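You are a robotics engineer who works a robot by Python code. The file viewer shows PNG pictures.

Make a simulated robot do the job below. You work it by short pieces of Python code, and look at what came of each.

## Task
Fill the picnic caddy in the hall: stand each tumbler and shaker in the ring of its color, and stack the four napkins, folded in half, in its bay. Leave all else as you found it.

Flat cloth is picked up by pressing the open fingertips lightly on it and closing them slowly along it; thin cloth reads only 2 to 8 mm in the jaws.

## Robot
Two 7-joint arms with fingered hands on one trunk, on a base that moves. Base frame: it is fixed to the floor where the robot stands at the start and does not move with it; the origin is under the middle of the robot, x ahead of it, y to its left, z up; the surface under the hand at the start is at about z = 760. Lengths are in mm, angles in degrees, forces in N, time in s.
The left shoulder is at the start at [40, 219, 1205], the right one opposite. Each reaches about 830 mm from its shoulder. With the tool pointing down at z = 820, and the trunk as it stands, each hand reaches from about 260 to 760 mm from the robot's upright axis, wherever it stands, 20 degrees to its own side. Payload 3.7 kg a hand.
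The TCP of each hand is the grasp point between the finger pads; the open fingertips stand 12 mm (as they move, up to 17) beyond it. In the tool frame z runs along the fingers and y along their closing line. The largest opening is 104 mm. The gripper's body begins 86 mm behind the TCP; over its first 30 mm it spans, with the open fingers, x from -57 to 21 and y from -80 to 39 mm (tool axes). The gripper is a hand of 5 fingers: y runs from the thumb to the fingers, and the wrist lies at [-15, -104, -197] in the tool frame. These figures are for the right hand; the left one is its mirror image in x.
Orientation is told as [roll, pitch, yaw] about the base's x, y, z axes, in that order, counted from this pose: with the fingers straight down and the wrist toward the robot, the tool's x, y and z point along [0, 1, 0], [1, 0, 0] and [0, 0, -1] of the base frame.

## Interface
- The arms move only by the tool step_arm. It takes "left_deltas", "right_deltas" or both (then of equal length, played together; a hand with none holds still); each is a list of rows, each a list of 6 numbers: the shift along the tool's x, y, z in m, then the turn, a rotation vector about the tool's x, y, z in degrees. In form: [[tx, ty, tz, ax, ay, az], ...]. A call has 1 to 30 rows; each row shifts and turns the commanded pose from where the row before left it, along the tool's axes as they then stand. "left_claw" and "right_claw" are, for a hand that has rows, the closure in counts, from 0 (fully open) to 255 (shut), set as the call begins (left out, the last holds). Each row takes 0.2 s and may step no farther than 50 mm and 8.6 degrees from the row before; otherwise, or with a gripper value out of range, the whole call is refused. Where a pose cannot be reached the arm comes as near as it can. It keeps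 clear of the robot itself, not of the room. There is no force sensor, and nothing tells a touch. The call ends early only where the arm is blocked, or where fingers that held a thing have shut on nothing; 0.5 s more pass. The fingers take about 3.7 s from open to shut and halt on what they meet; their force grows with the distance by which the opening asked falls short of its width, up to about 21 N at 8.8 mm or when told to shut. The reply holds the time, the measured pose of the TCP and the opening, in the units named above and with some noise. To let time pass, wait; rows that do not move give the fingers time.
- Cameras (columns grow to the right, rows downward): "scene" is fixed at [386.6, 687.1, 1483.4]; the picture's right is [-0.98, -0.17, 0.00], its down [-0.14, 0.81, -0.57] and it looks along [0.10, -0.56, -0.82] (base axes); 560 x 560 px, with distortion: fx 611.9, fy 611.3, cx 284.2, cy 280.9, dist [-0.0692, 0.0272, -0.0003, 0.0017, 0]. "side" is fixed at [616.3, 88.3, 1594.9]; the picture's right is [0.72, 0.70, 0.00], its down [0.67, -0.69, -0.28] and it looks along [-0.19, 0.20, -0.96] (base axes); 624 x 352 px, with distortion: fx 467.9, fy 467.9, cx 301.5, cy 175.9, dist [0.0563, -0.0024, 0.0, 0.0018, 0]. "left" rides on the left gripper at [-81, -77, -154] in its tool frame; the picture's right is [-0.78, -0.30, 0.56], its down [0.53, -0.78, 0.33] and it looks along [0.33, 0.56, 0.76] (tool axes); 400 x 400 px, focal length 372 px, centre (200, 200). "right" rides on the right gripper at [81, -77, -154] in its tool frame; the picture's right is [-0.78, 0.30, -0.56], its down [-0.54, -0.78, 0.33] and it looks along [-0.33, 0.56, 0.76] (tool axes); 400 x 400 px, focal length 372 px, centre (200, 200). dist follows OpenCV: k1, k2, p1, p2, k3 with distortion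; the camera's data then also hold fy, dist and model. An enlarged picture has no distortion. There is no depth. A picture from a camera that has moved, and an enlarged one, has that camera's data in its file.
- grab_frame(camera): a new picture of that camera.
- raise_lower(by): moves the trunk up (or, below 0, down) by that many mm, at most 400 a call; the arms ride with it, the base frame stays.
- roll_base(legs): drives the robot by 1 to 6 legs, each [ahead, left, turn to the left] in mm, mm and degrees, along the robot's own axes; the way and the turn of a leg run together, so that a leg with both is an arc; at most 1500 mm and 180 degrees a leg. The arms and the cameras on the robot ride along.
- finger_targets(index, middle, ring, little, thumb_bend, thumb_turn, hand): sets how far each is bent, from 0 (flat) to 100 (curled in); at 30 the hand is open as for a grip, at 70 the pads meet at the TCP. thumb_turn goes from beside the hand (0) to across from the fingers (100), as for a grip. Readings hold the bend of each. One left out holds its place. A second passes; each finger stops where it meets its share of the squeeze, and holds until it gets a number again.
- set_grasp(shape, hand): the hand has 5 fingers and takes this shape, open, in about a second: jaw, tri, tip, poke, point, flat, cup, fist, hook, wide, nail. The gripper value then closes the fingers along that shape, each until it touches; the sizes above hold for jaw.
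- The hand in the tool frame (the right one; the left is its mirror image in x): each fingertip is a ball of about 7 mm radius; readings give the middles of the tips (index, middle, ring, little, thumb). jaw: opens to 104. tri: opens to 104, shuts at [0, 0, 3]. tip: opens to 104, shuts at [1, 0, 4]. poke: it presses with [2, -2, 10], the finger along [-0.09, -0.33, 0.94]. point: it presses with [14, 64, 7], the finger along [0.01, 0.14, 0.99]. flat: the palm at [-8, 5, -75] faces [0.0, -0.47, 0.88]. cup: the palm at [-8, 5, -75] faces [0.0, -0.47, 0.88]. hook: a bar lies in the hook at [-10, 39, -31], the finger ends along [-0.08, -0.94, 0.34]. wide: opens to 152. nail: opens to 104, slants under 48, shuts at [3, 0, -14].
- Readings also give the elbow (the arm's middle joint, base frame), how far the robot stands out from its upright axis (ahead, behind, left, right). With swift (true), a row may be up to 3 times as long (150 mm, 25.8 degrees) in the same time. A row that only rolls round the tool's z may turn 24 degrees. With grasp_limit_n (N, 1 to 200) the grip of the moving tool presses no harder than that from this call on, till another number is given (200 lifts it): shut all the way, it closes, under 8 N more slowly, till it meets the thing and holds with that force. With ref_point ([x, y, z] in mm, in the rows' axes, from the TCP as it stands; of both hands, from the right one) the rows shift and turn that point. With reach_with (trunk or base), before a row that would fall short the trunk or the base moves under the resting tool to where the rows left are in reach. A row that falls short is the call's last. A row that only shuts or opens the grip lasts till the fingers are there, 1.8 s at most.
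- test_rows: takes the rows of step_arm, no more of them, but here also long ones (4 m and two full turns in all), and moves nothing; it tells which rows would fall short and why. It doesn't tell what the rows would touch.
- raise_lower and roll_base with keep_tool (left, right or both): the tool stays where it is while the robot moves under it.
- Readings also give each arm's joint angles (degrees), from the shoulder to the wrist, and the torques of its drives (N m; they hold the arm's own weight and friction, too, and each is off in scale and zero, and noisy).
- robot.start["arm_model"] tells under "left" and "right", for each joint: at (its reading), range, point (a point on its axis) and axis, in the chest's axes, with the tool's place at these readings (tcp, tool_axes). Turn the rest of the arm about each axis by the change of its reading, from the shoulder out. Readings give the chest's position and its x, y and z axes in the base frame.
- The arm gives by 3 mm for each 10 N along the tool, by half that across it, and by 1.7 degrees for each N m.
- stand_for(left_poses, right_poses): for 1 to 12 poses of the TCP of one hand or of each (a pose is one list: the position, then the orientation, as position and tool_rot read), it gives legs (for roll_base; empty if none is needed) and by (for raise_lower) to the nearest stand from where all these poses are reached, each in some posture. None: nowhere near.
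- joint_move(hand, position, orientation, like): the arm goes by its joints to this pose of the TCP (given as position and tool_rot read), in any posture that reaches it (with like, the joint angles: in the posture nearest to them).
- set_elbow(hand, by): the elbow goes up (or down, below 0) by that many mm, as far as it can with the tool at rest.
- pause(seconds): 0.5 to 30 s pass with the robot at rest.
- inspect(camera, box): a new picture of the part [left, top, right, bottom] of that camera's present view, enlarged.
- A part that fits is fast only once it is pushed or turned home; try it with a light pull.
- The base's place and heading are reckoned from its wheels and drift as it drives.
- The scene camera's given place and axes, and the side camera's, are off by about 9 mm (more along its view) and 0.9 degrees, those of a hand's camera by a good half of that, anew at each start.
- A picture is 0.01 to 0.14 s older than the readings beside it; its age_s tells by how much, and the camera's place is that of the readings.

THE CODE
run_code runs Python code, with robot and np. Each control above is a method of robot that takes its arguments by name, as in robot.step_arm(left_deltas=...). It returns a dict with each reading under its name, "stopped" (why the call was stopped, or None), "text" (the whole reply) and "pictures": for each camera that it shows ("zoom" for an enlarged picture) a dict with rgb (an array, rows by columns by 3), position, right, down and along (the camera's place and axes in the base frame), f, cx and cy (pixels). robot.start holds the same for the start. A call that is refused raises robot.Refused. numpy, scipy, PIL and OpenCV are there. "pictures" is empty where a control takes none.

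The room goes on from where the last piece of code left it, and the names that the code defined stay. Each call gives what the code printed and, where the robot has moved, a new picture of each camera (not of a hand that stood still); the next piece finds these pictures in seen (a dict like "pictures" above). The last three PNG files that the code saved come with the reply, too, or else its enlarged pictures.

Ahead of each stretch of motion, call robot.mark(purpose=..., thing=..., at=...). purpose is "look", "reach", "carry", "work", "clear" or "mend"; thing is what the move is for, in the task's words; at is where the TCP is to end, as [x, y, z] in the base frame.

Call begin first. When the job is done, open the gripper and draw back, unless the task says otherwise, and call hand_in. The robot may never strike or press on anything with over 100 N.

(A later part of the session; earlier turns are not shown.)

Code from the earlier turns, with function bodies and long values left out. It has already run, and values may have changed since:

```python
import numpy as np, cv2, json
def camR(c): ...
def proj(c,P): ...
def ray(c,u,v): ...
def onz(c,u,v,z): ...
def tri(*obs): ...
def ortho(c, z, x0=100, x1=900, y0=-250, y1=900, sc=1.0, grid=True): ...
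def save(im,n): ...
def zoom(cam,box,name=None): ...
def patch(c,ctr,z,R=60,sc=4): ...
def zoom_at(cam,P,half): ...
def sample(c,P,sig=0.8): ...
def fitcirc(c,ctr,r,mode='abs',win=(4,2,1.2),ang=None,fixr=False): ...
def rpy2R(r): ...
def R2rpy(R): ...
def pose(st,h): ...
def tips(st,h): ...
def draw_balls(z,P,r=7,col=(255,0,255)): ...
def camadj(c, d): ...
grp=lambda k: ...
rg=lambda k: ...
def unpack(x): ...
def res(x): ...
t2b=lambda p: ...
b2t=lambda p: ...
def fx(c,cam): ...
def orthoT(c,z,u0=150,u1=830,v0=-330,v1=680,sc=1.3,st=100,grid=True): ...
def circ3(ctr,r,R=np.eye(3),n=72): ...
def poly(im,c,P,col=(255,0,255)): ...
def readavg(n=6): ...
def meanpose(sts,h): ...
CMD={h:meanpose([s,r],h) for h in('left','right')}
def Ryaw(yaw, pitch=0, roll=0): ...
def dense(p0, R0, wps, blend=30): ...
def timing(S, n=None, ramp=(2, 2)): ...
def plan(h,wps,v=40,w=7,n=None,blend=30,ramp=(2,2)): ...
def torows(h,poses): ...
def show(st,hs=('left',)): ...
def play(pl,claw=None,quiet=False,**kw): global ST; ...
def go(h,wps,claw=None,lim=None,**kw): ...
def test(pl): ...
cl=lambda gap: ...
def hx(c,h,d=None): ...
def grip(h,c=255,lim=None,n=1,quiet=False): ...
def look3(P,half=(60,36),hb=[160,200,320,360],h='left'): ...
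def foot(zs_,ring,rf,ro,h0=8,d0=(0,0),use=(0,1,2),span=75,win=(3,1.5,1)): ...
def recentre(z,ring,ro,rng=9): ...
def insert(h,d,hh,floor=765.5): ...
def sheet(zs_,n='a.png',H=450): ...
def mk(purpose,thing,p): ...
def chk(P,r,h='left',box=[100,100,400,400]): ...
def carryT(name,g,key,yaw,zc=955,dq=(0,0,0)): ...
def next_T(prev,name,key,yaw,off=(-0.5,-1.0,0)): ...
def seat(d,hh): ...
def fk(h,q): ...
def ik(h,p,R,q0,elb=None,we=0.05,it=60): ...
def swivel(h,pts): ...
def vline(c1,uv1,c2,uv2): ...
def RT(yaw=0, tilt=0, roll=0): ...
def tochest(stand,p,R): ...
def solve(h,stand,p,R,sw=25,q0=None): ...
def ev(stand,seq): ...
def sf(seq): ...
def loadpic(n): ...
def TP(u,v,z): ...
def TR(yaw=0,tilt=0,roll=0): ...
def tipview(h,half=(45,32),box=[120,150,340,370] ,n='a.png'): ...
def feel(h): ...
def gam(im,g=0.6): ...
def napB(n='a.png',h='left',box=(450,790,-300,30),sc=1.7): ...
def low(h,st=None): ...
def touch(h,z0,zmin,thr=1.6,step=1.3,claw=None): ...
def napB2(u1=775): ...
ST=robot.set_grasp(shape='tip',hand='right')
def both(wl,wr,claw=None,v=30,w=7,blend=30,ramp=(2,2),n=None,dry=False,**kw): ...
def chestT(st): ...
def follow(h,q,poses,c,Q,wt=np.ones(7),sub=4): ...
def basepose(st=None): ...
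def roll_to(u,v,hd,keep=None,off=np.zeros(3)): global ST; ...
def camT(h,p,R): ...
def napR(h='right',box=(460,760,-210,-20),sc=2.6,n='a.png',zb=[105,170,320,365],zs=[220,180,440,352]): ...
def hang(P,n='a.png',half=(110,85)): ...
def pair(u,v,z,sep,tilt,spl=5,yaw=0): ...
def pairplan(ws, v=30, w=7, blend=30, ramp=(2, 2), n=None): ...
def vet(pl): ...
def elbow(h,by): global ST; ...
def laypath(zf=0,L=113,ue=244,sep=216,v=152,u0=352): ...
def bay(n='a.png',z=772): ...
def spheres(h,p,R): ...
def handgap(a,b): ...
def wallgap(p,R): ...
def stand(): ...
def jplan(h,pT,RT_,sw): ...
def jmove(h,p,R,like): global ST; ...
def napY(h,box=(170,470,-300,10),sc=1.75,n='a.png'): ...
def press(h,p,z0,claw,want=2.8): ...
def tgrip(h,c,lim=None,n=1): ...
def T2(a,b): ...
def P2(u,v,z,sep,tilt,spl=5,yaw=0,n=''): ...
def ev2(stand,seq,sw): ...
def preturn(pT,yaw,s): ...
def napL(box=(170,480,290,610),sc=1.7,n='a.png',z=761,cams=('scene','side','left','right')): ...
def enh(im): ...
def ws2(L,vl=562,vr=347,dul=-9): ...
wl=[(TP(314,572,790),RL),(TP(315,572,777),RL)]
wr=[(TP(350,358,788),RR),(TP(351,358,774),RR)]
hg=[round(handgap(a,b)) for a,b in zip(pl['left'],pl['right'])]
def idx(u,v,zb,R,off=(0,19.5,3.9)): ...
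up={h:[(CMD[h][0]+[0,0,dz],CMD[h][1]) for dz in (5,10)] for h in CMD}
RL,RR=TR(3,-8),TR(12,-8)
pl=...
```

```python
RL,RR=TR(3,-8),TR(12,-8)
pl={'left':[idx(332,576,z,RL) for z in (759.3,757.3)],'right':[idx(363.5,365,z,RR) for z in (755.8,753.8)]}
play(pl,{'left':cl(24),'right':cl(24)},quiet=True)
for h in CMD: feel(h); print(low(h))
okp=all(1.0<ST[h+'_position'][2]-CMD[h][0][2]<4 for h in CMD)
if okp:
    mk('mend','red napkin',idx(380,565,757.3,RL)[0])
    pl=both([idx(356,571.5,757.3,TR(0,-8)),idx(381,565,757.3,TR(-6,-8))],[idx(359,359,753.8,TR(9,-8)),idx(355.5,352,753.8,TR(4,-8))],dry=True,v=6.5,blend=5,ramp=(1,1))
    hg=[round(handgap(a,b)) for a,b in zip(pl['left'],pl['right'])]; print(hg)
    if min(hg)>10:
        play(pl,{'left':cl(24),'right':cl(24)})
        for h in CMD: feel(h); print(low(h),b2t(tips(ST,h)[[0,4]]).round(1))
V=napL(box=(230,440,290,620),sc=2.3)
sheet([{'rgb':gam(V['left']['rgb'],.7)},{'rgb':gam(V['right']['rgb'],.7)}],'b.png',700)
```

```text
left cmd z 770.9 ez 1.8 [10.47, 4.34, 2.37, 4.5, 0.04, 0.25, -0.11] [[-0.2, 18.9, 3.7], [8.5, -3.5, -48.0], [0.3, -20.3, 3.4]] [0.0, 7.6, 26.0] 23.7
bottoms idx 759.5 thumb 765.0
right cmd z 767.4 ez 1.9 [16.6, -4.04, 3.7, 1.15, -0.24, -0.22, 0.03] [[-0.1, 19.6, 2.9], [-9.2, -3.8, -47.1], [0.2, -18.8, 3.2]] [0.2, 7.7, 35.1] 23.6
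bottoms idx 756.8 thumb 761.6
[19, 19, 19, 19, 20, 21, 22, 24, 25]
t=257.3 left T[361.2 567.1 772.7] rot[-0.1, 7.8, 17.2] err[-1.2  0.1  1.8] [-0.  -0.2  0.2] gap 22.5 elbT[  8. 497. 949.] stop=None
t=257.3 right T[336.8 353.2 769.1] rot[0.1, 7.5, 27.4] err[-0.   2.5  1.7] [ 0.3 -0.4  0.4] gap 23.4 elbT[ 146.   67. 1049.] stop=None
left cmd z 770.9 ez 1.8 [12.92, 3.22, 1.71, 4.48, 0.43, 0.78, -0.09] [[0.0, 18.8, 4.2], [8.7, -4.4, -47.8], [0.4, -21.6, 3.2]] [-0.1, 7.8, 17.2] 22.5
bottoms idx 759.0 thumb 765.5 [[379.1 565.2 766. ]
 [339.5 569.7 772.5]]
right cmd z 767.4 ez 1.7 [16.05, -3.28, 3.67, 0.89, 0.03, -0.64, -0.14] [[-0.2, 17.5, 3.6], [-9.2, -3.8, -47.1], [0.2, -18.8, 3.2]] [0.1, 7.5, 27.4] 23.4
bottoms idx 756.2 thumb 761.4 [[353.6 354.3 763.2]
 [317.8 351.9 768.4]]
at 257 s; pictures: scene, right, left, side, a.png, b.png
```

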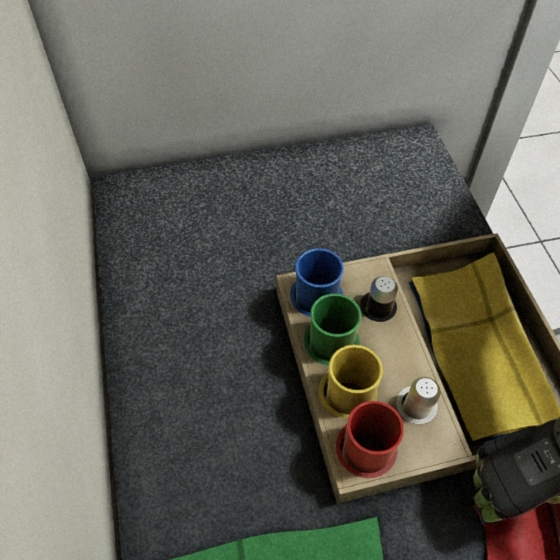

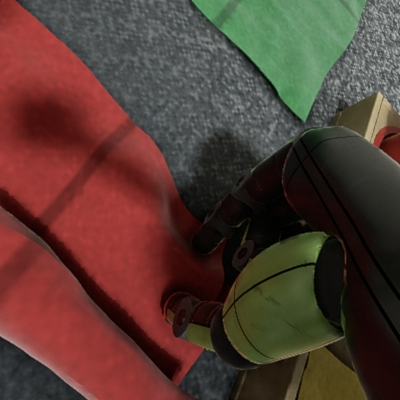

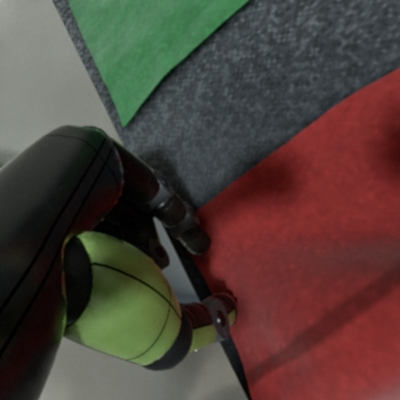

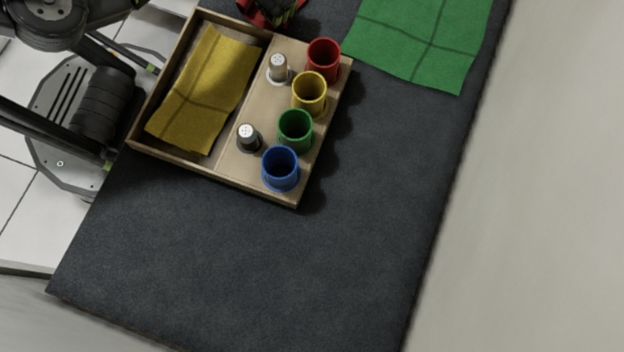

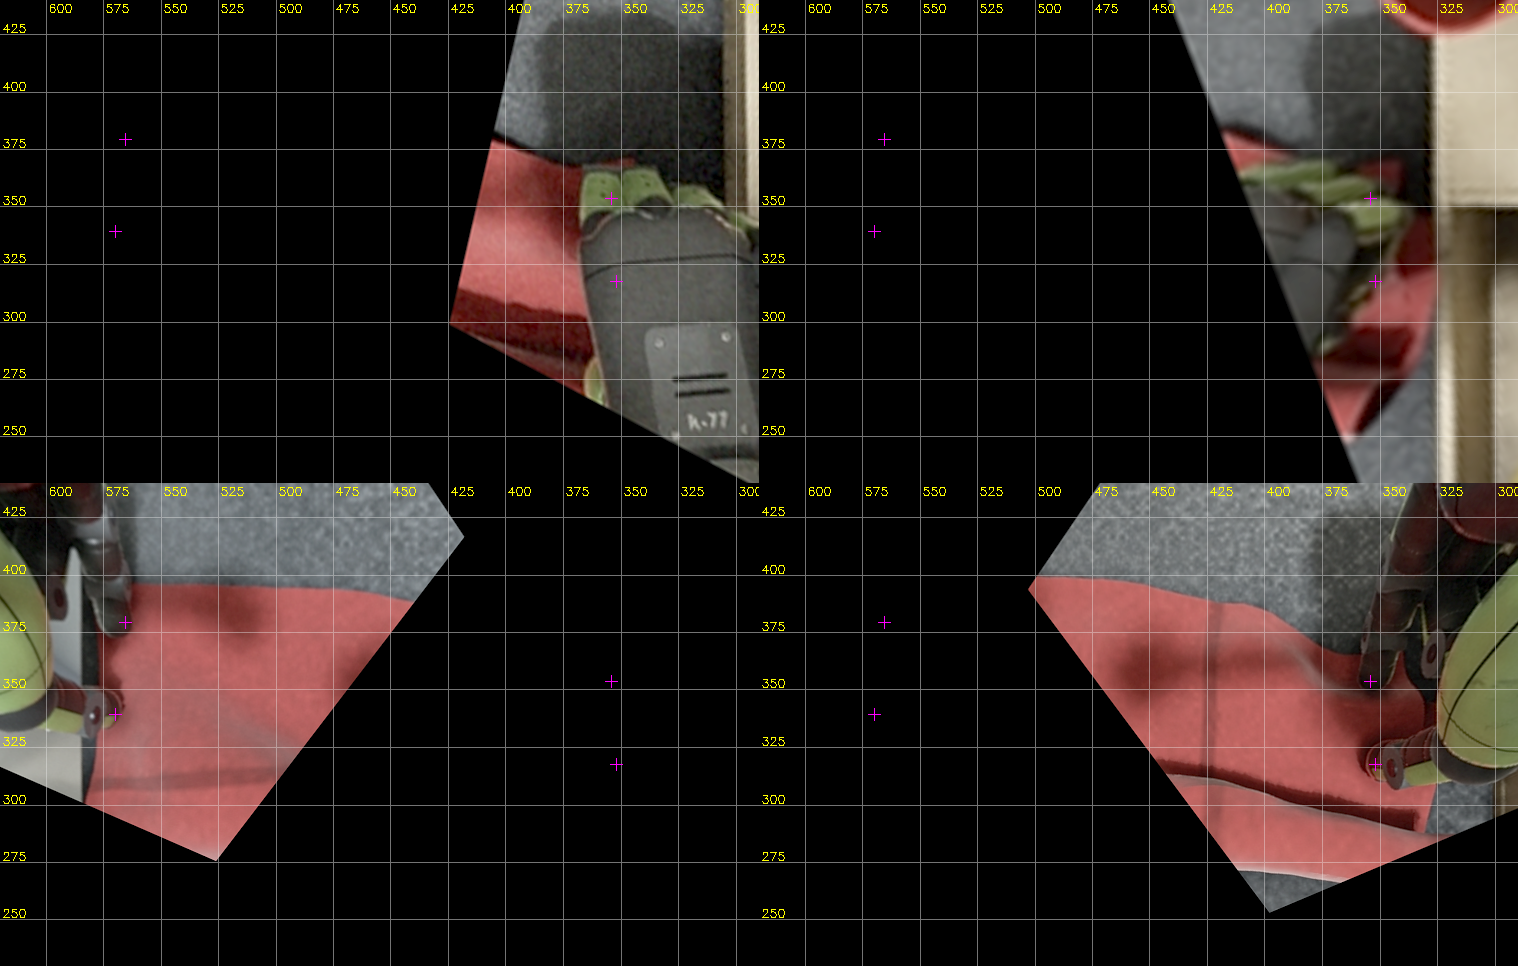

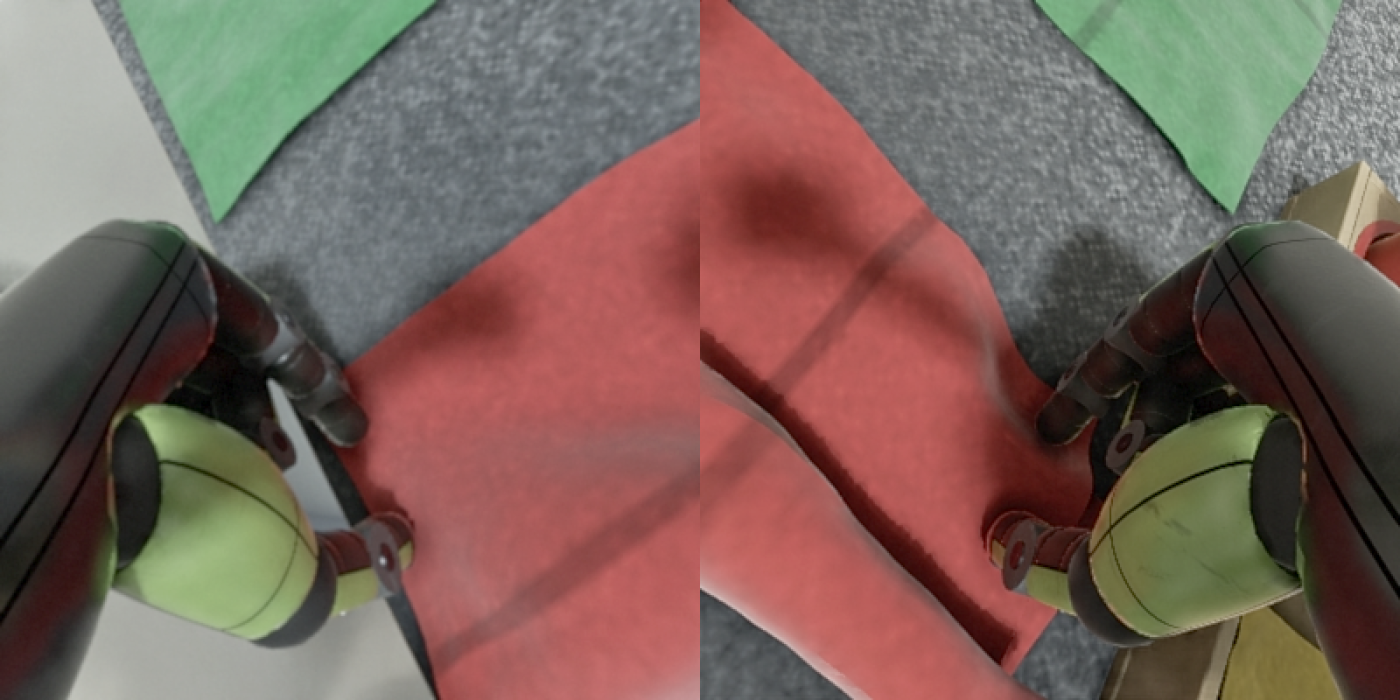

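```python
zs=[zoom('scene',[450,460,560,560]),zoom('side',[215,0,315,56]),zoom('right',[0,160,240,400])]
sheet([{'rgb':gam(z['rgb'],.6)} for z in zs],'a.png',520)
```

```text
at 257 s; pictures: a.png
```

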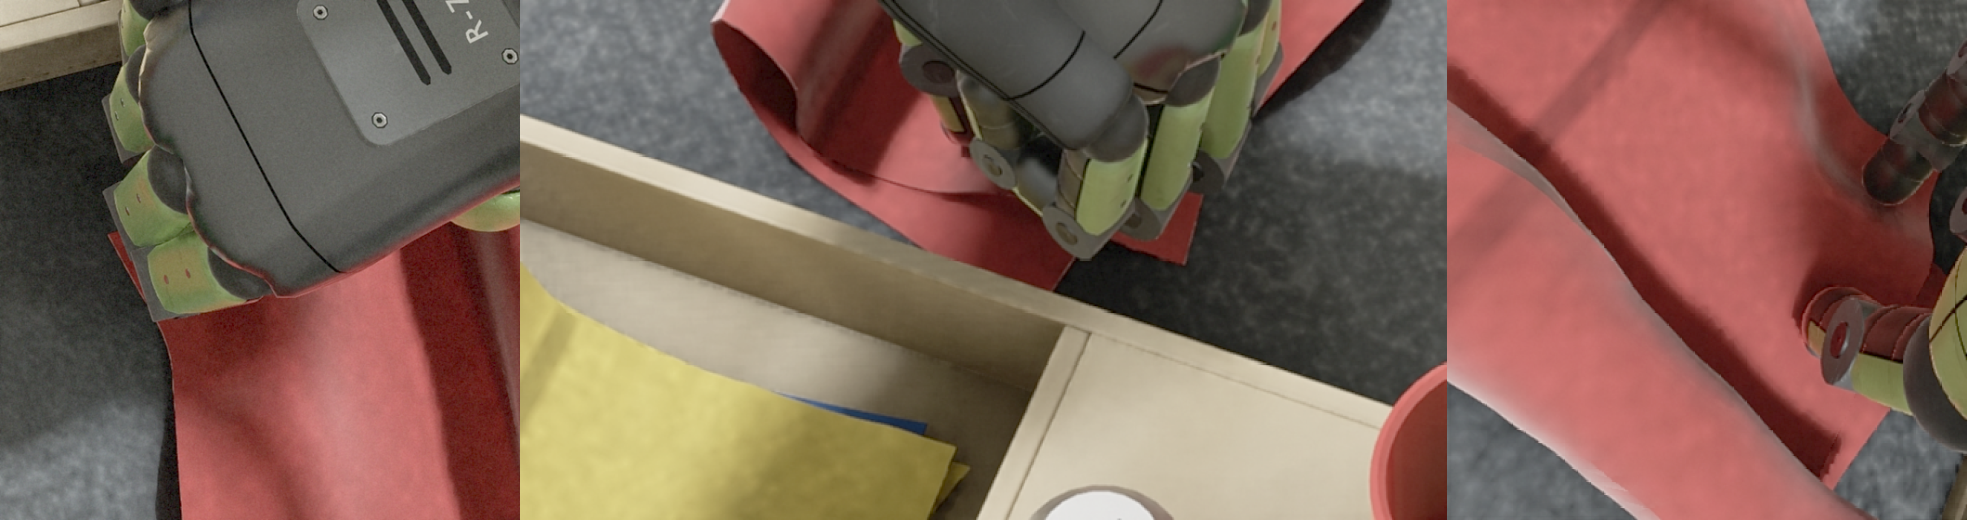

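```python
mk('mend','red napkin',TP(300,560,828))
pL,pR=b2t(CMD['left'][0]),b2t(CMD['right'][0])
wl=[(TP(pL[0],pL[1],795),TR(-6,-7)),(TP(305,560,828),TR(-8,0))]; wr=[(TP(pR[0],pR[1],800),TR(4,-7)),(TP(292,345,835),TR(1,0))]
pl=both(wl,wr,dry=True,v=17,blend=15,ramp=(2,2)); hg=[round(handgap(a,b)) for a,b in zip(pl['left'],pl['right'])]; print(hg)
if min(hg)>10:
    play(pl,{'left':cl(24),'right':cl(24)})
    V=napL(box=(220,430,290,620),sc=2.3)
    zs=[zoom('scene',[450,450,560,560]),zoom('side',[215,0,315,56])]
    sheet([{'rgb':gam(z['rgb'],.6)} for z in zs],'c.png',600)
    sheet([{'rgb':gam(V['left']['rgb'],.7)},{'rgb':gam(V['right']['rgb'],.7)}],'b.png',800)
```

```text
[25, 24, 22, 22, 22, 22, 22]
t=259.4 left T[304.2 560.2 828.5] rot[-0.1, 0.1, 15.1] err[-0.8  0.2  0.5] [-0.1  0.1  0.1] gap 25.5 elbT[-57. 498. 921.] stop=None
t=259.4 right T[290.7 346.6 835.1] rot[0.1, -0.2, 24.0] err[-1.3  1.6  0.1] [ 0.2 -0.1  0. ] gap 23.7 elbT[ 164.   35. 1055.] stop=None
at 259 s; pictures: scene, right, left, side, a.png, c.png, b.png
```

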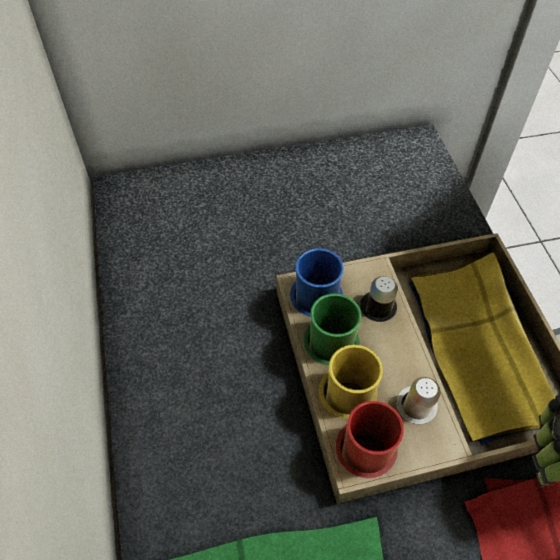

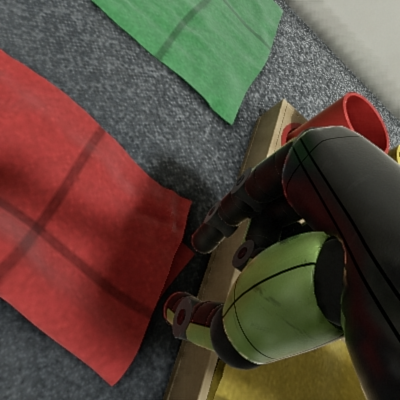

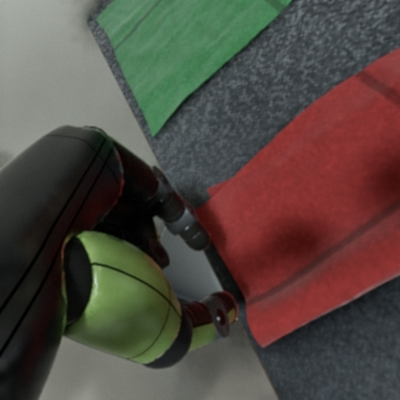

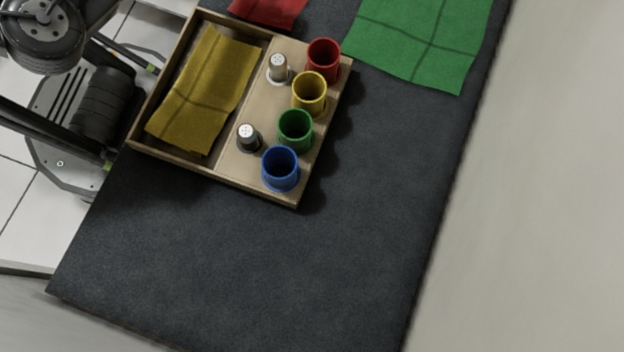

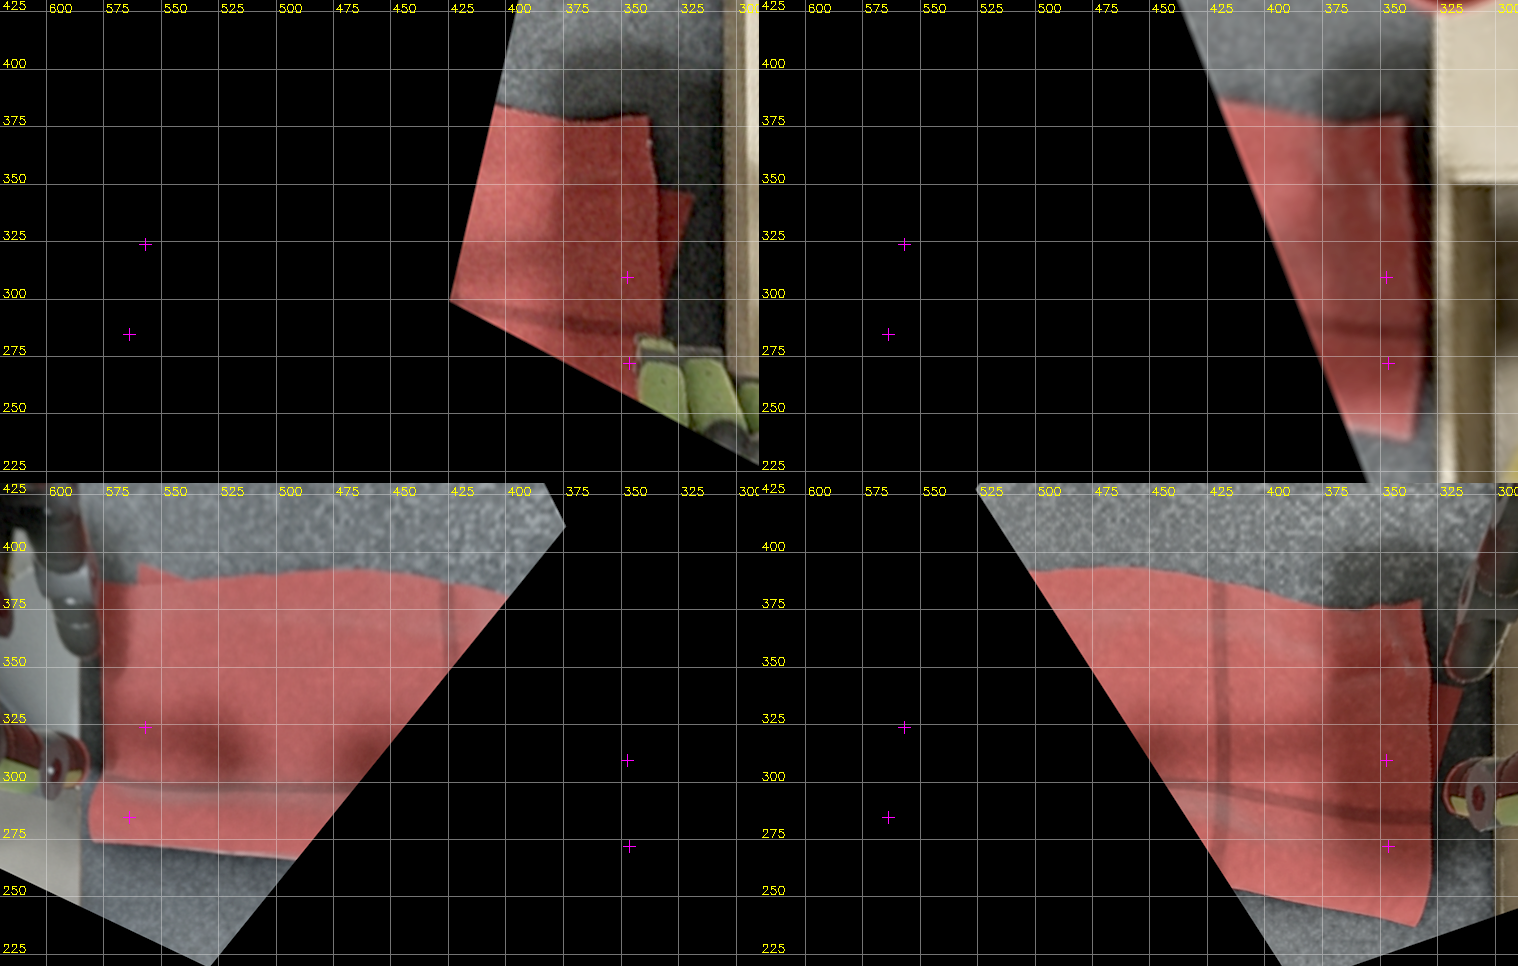

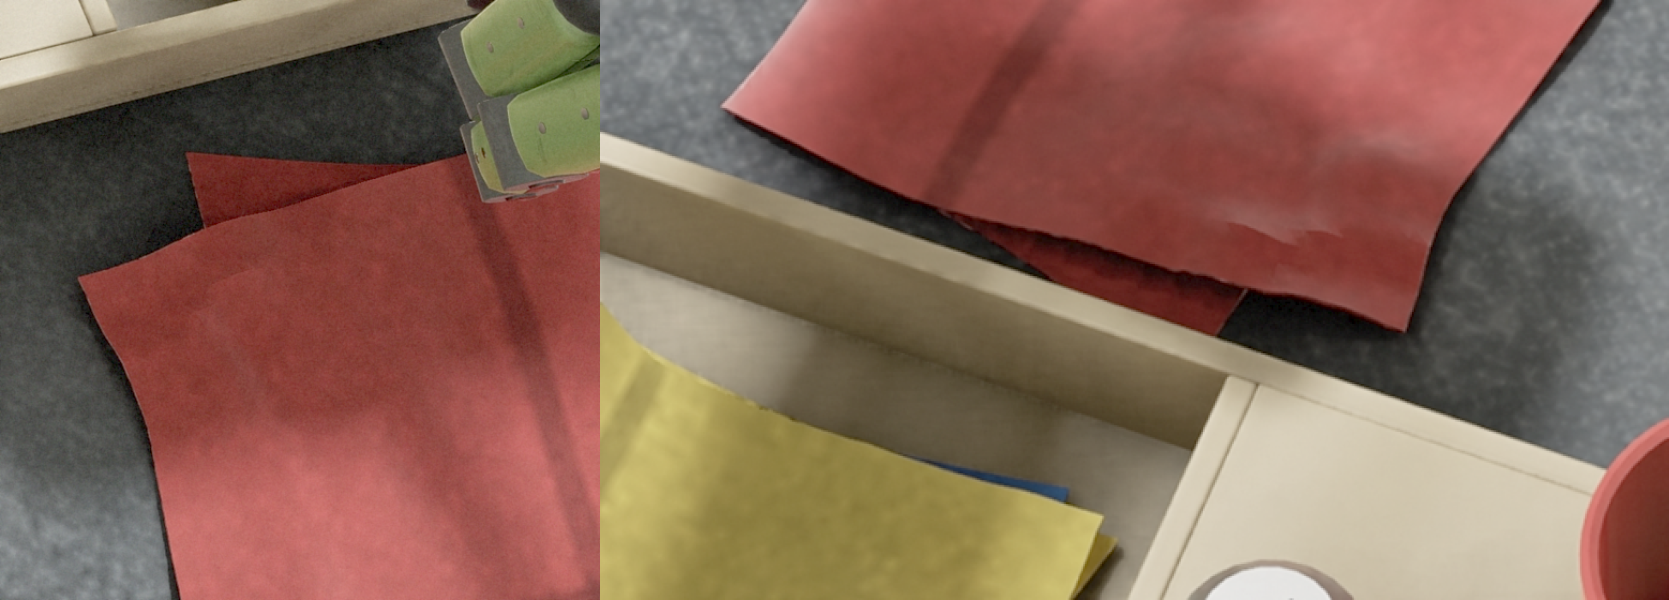

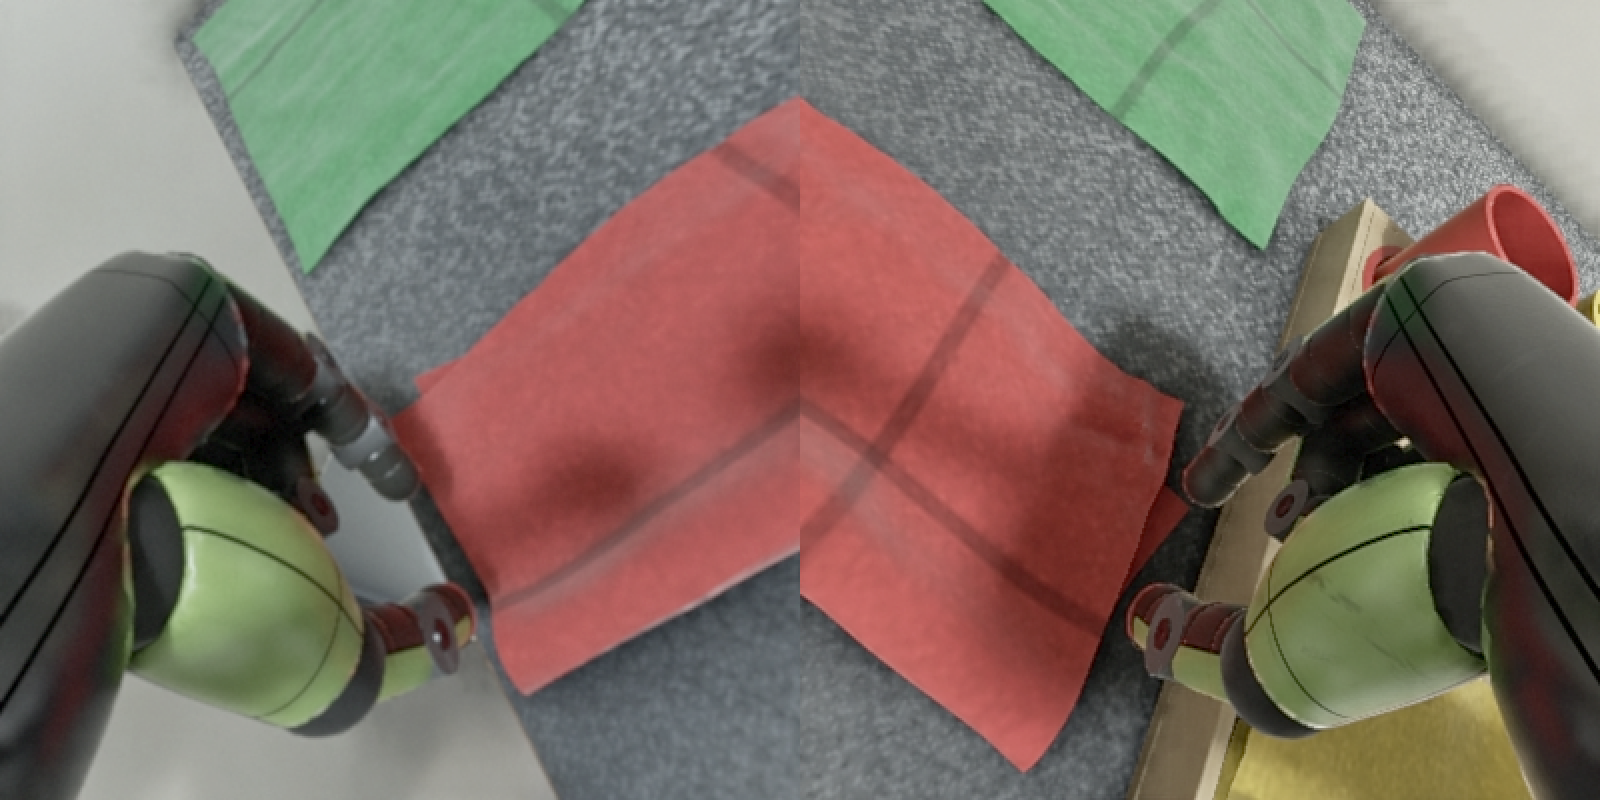

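```python
RL,RR=TR(-12,2.3),TR(-4,-4)
o46=(0,29.8,3.6)
wl=[(TP(287,558,800),RL),(TP(286,558,776),RL)]; wr=[idx(283,347,790,RR,o46),idx(281,347,765,RR,o46)]
pl=both(wl,wr,dry=True,v=15,blend=10,ramp=(1,1))
pl['left']+=[(TP(286,558,z),RL) for z in (773.5,772,771.5)]; pl['right']+=[idx(281,347,z,RR,o46) for z in (760,757,755.5)]
ok=vet(pl); hg=[round(handgap(a,b)) for a,b in zip(pl['left'],pl['right'])]; print(hg)
if ok and min(hg)>=8:
    mk('mend','red napkin',pl['left'][-1][0])
    play(pl,{'left':cl(32),'right':cl(46)})
    for h in CMD: feel(h); print(low(h),b2t(tips(ST,h)[[0,4]]).round(1))
    V=napL(box=(200,420,290,620),sc=2.3)
    sheet([{'rgb':gam(V['left']['rgb'],.7)},{'rgb':gam(V['right']['rgb'],.7)}],'b.png',800)
```

```text
left elbow v [498, 497, 496, 494, 492, 491, 490, 490, 490] end [-89. 490. 909.] minz 909.0 margin 35 j6
right elbow v [38, 42, 45, 49, 50, 51, 51, 52, 52] end [ 137.   52. 1021.] minz 1021.0 margin 12 j2
sep [214.6, 213.3, 212.1, 211.7, 211.7, 211.8, 211.8, 211.8, 211.8] cam 62.0
['every row is in reach']
[22, 21, 21, 20, 19, 18, 18, 18, 18]
t=261.4 left T[285.2 557.2 771.8] rot[-0.1, -2.5, 11.1] err[-0.8 -0.8  0.3] [-0.1 -0.2  0.1] gap 30.8 elbT[-92. 490. 911.] stop=None
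t=261.4 right T[250.7 350.4 768.7] rot[0.1, 3.8, 19.2] err[-0.9  1.3  0.5] [ 0.2 -0.2  0.2] gap 43.7 elbT[ 135.   50. 1023.] stop=None
left cmd z 771.5 ez 0.3 [8.84, 4.5, 2.63, 5.72, 0.37, 0.67, -0.1] [[0.1, 22.2, 4.5], [8.8, -3.0, -47.8], [-0.1, -22.8, 3.4]] [-0.1, -2.5, 11.1] 30.8
bottoms idx 761.3 thumb 760.4 [[307.1 552.6 768.3]
 [263.  561.7 767.4]]
right cmd z 768.2 ez 0.5 [15.94, -5.59, 5.6, 2.1, -0.74, -0.1, 0.12] [[0.4, 29.2, 3.7], [-9.2, -3.8, -47.1], [0.0, -31.2, 3.4]] [0.1, 3.8, 19.2] 43.7
bottoms idx 756.1 thumb 760.4 [[279.6 348.9 763.1]
 [219.5 352.5 767.4]]
at 261 s; pictures: scene, right, left, side, a.png, b.png
```

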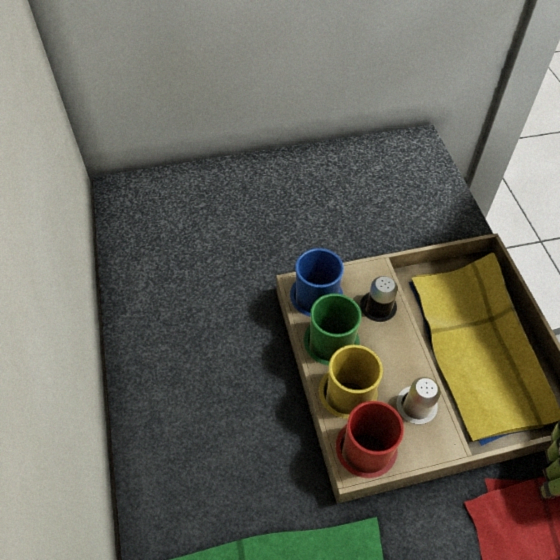

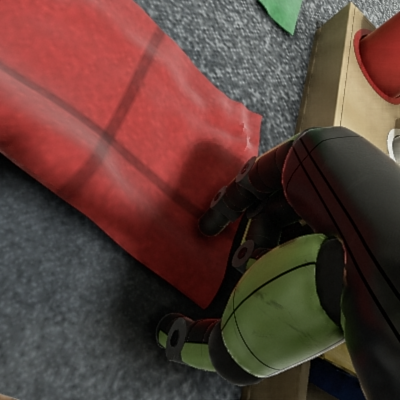

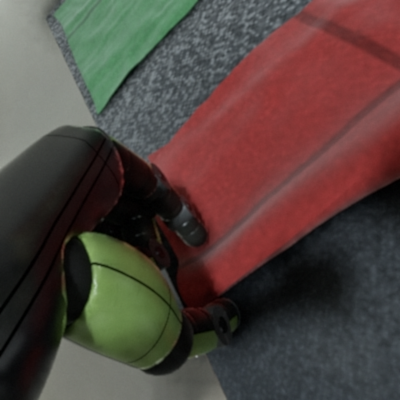

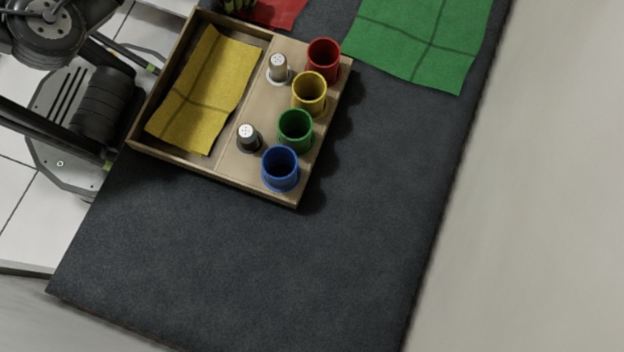

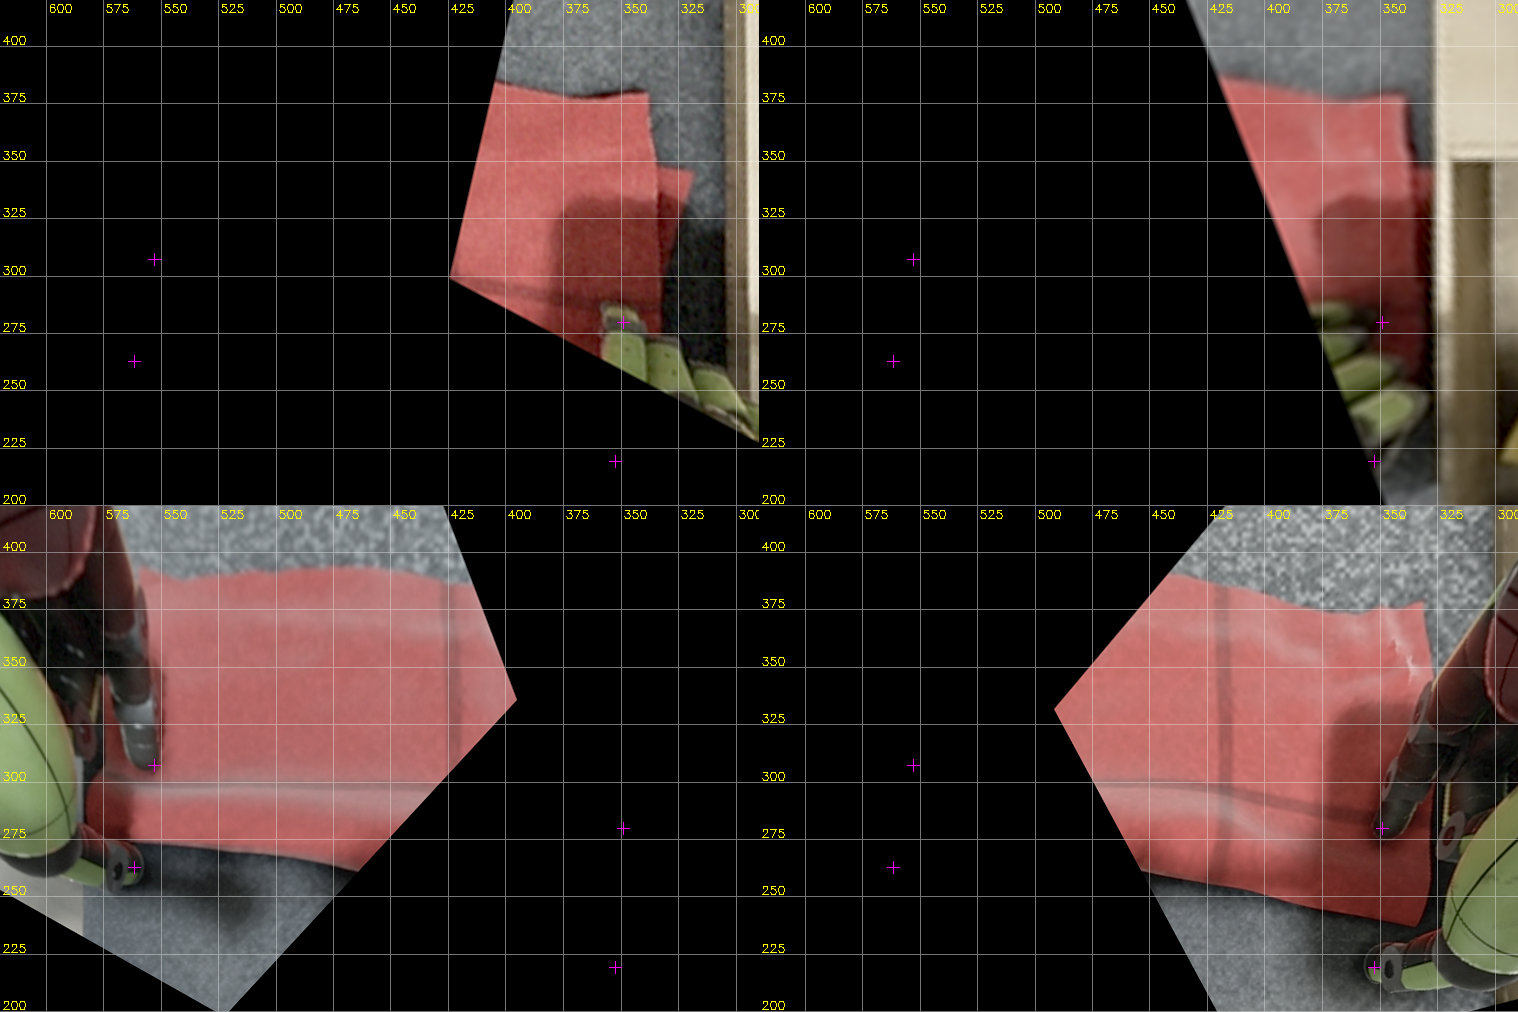

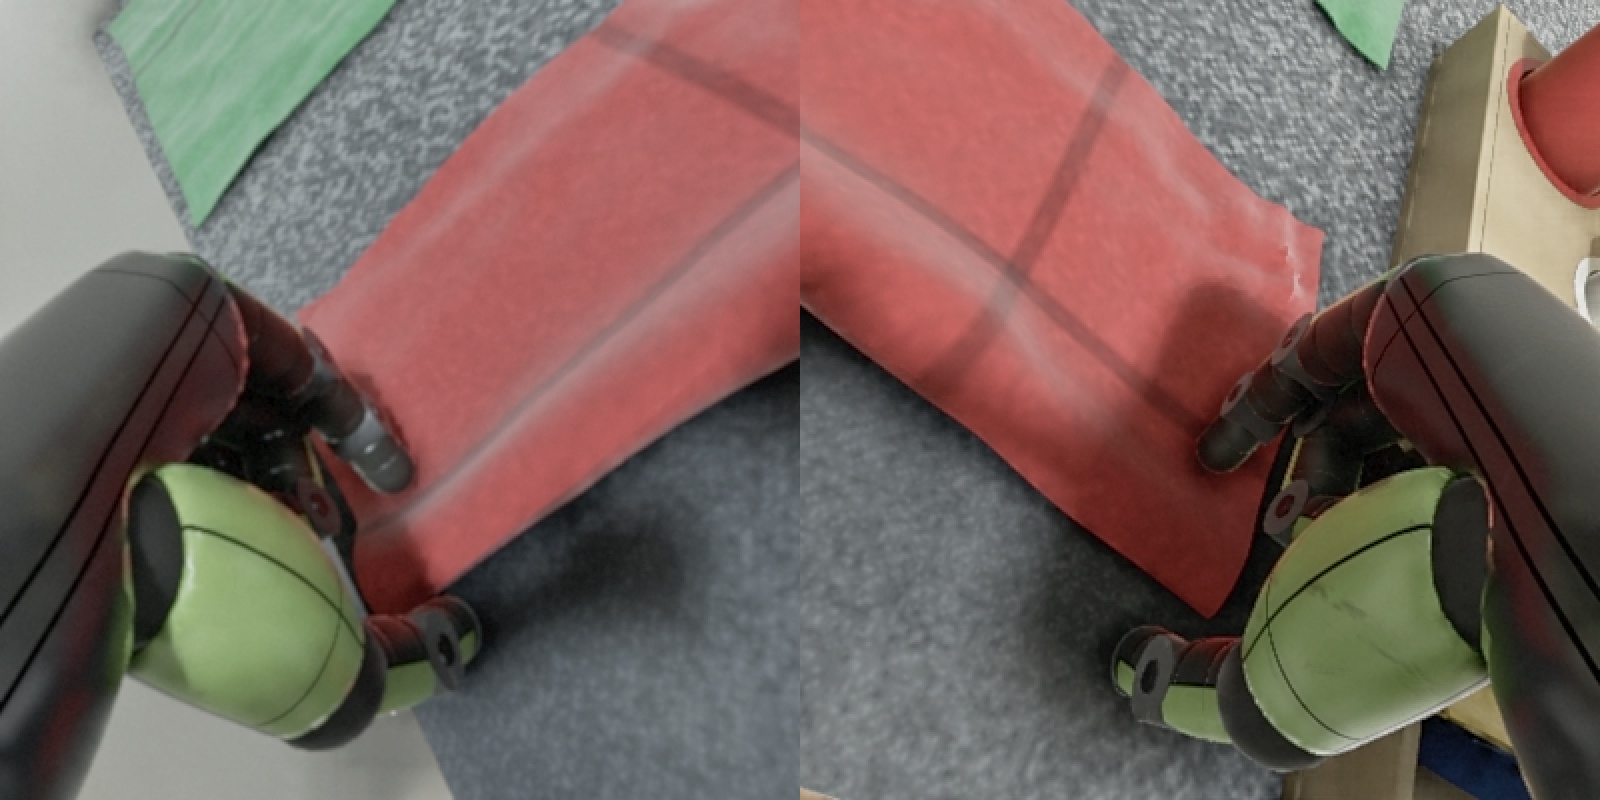

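```python
mk('mend','red napkin',idx(267,348,754.6,RR,o46)[0])
pl={'left':[CMD['left']]*5,'right':[idx(u,347.5,754.6,RR,o46) for u in (281,277.5,273.5,269.5,267)]}
try: play(pl,{'left':255,'right':cl(46)},grasp_limit_n=7)
except RuntimeError:
    for h in CMD: CMD[h]=pose(ST,h)
for h in CMD: feel(h); print(low(h),b2t(tips(ST,h)[[0,4]]).round(1))
V=napL(box=(200,420,290,620),sc=2.3)
sheet([{'rgb':gam(V['left']['rgb'],.7)},{'rgb':gam(V['right']['rgb'],.7)}],'b.png',800)
```

```text
t=262.8 left T[285.4 557.3 773.3] rot[-0.1, -2.5, 11.1] err[-0.6 -0.7  1.8] [-0.1 -0.2  0.1] gap 0.0 elbT[-92. 490. 911.] stop=None
t=262.8 right T[238.2 350.2 768.2] rot[0.1, 3.4, 19.2] err[0.6 0.6 0.9] [ 0.3 -0.5  0.2] gap 45.2 elbT[ 133.   50. 1019.] stop=None
left cmd z 771.5 ez 1.8 [8.49, 5.16, 2.59, 4.91, 0.19, 0.4, -0.13] [[-0.8, 7.9, 4.8], [8.9, -3.2, -47.0], [0.7, -9.9, 5.3]] [-0.1, -2.5, 11.1] 0.0
bottoms idx 761.9 thumb 760.6 [[293.2 554.8 768.9]
 [276.1 559.9 767.6]]
right cmd z 767.3 ez 0.9 [13.37, -5.53, 4.85, 1.96, 0.12, 0.04, -0.05] [[0.4, 29.2, 3.7], [-9.2, -3.8, -47.1], [0.0, -31.2, 3.4]] [0.1, 3.4, 19.2] 45.2
bottoms idx 755.8 thumb 759.7 [[267.1 348.7 762.8]
 [206.9 352.3 766.7]]
at 263 s; pictures: scene, right, left, side, a.png, b.png
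```

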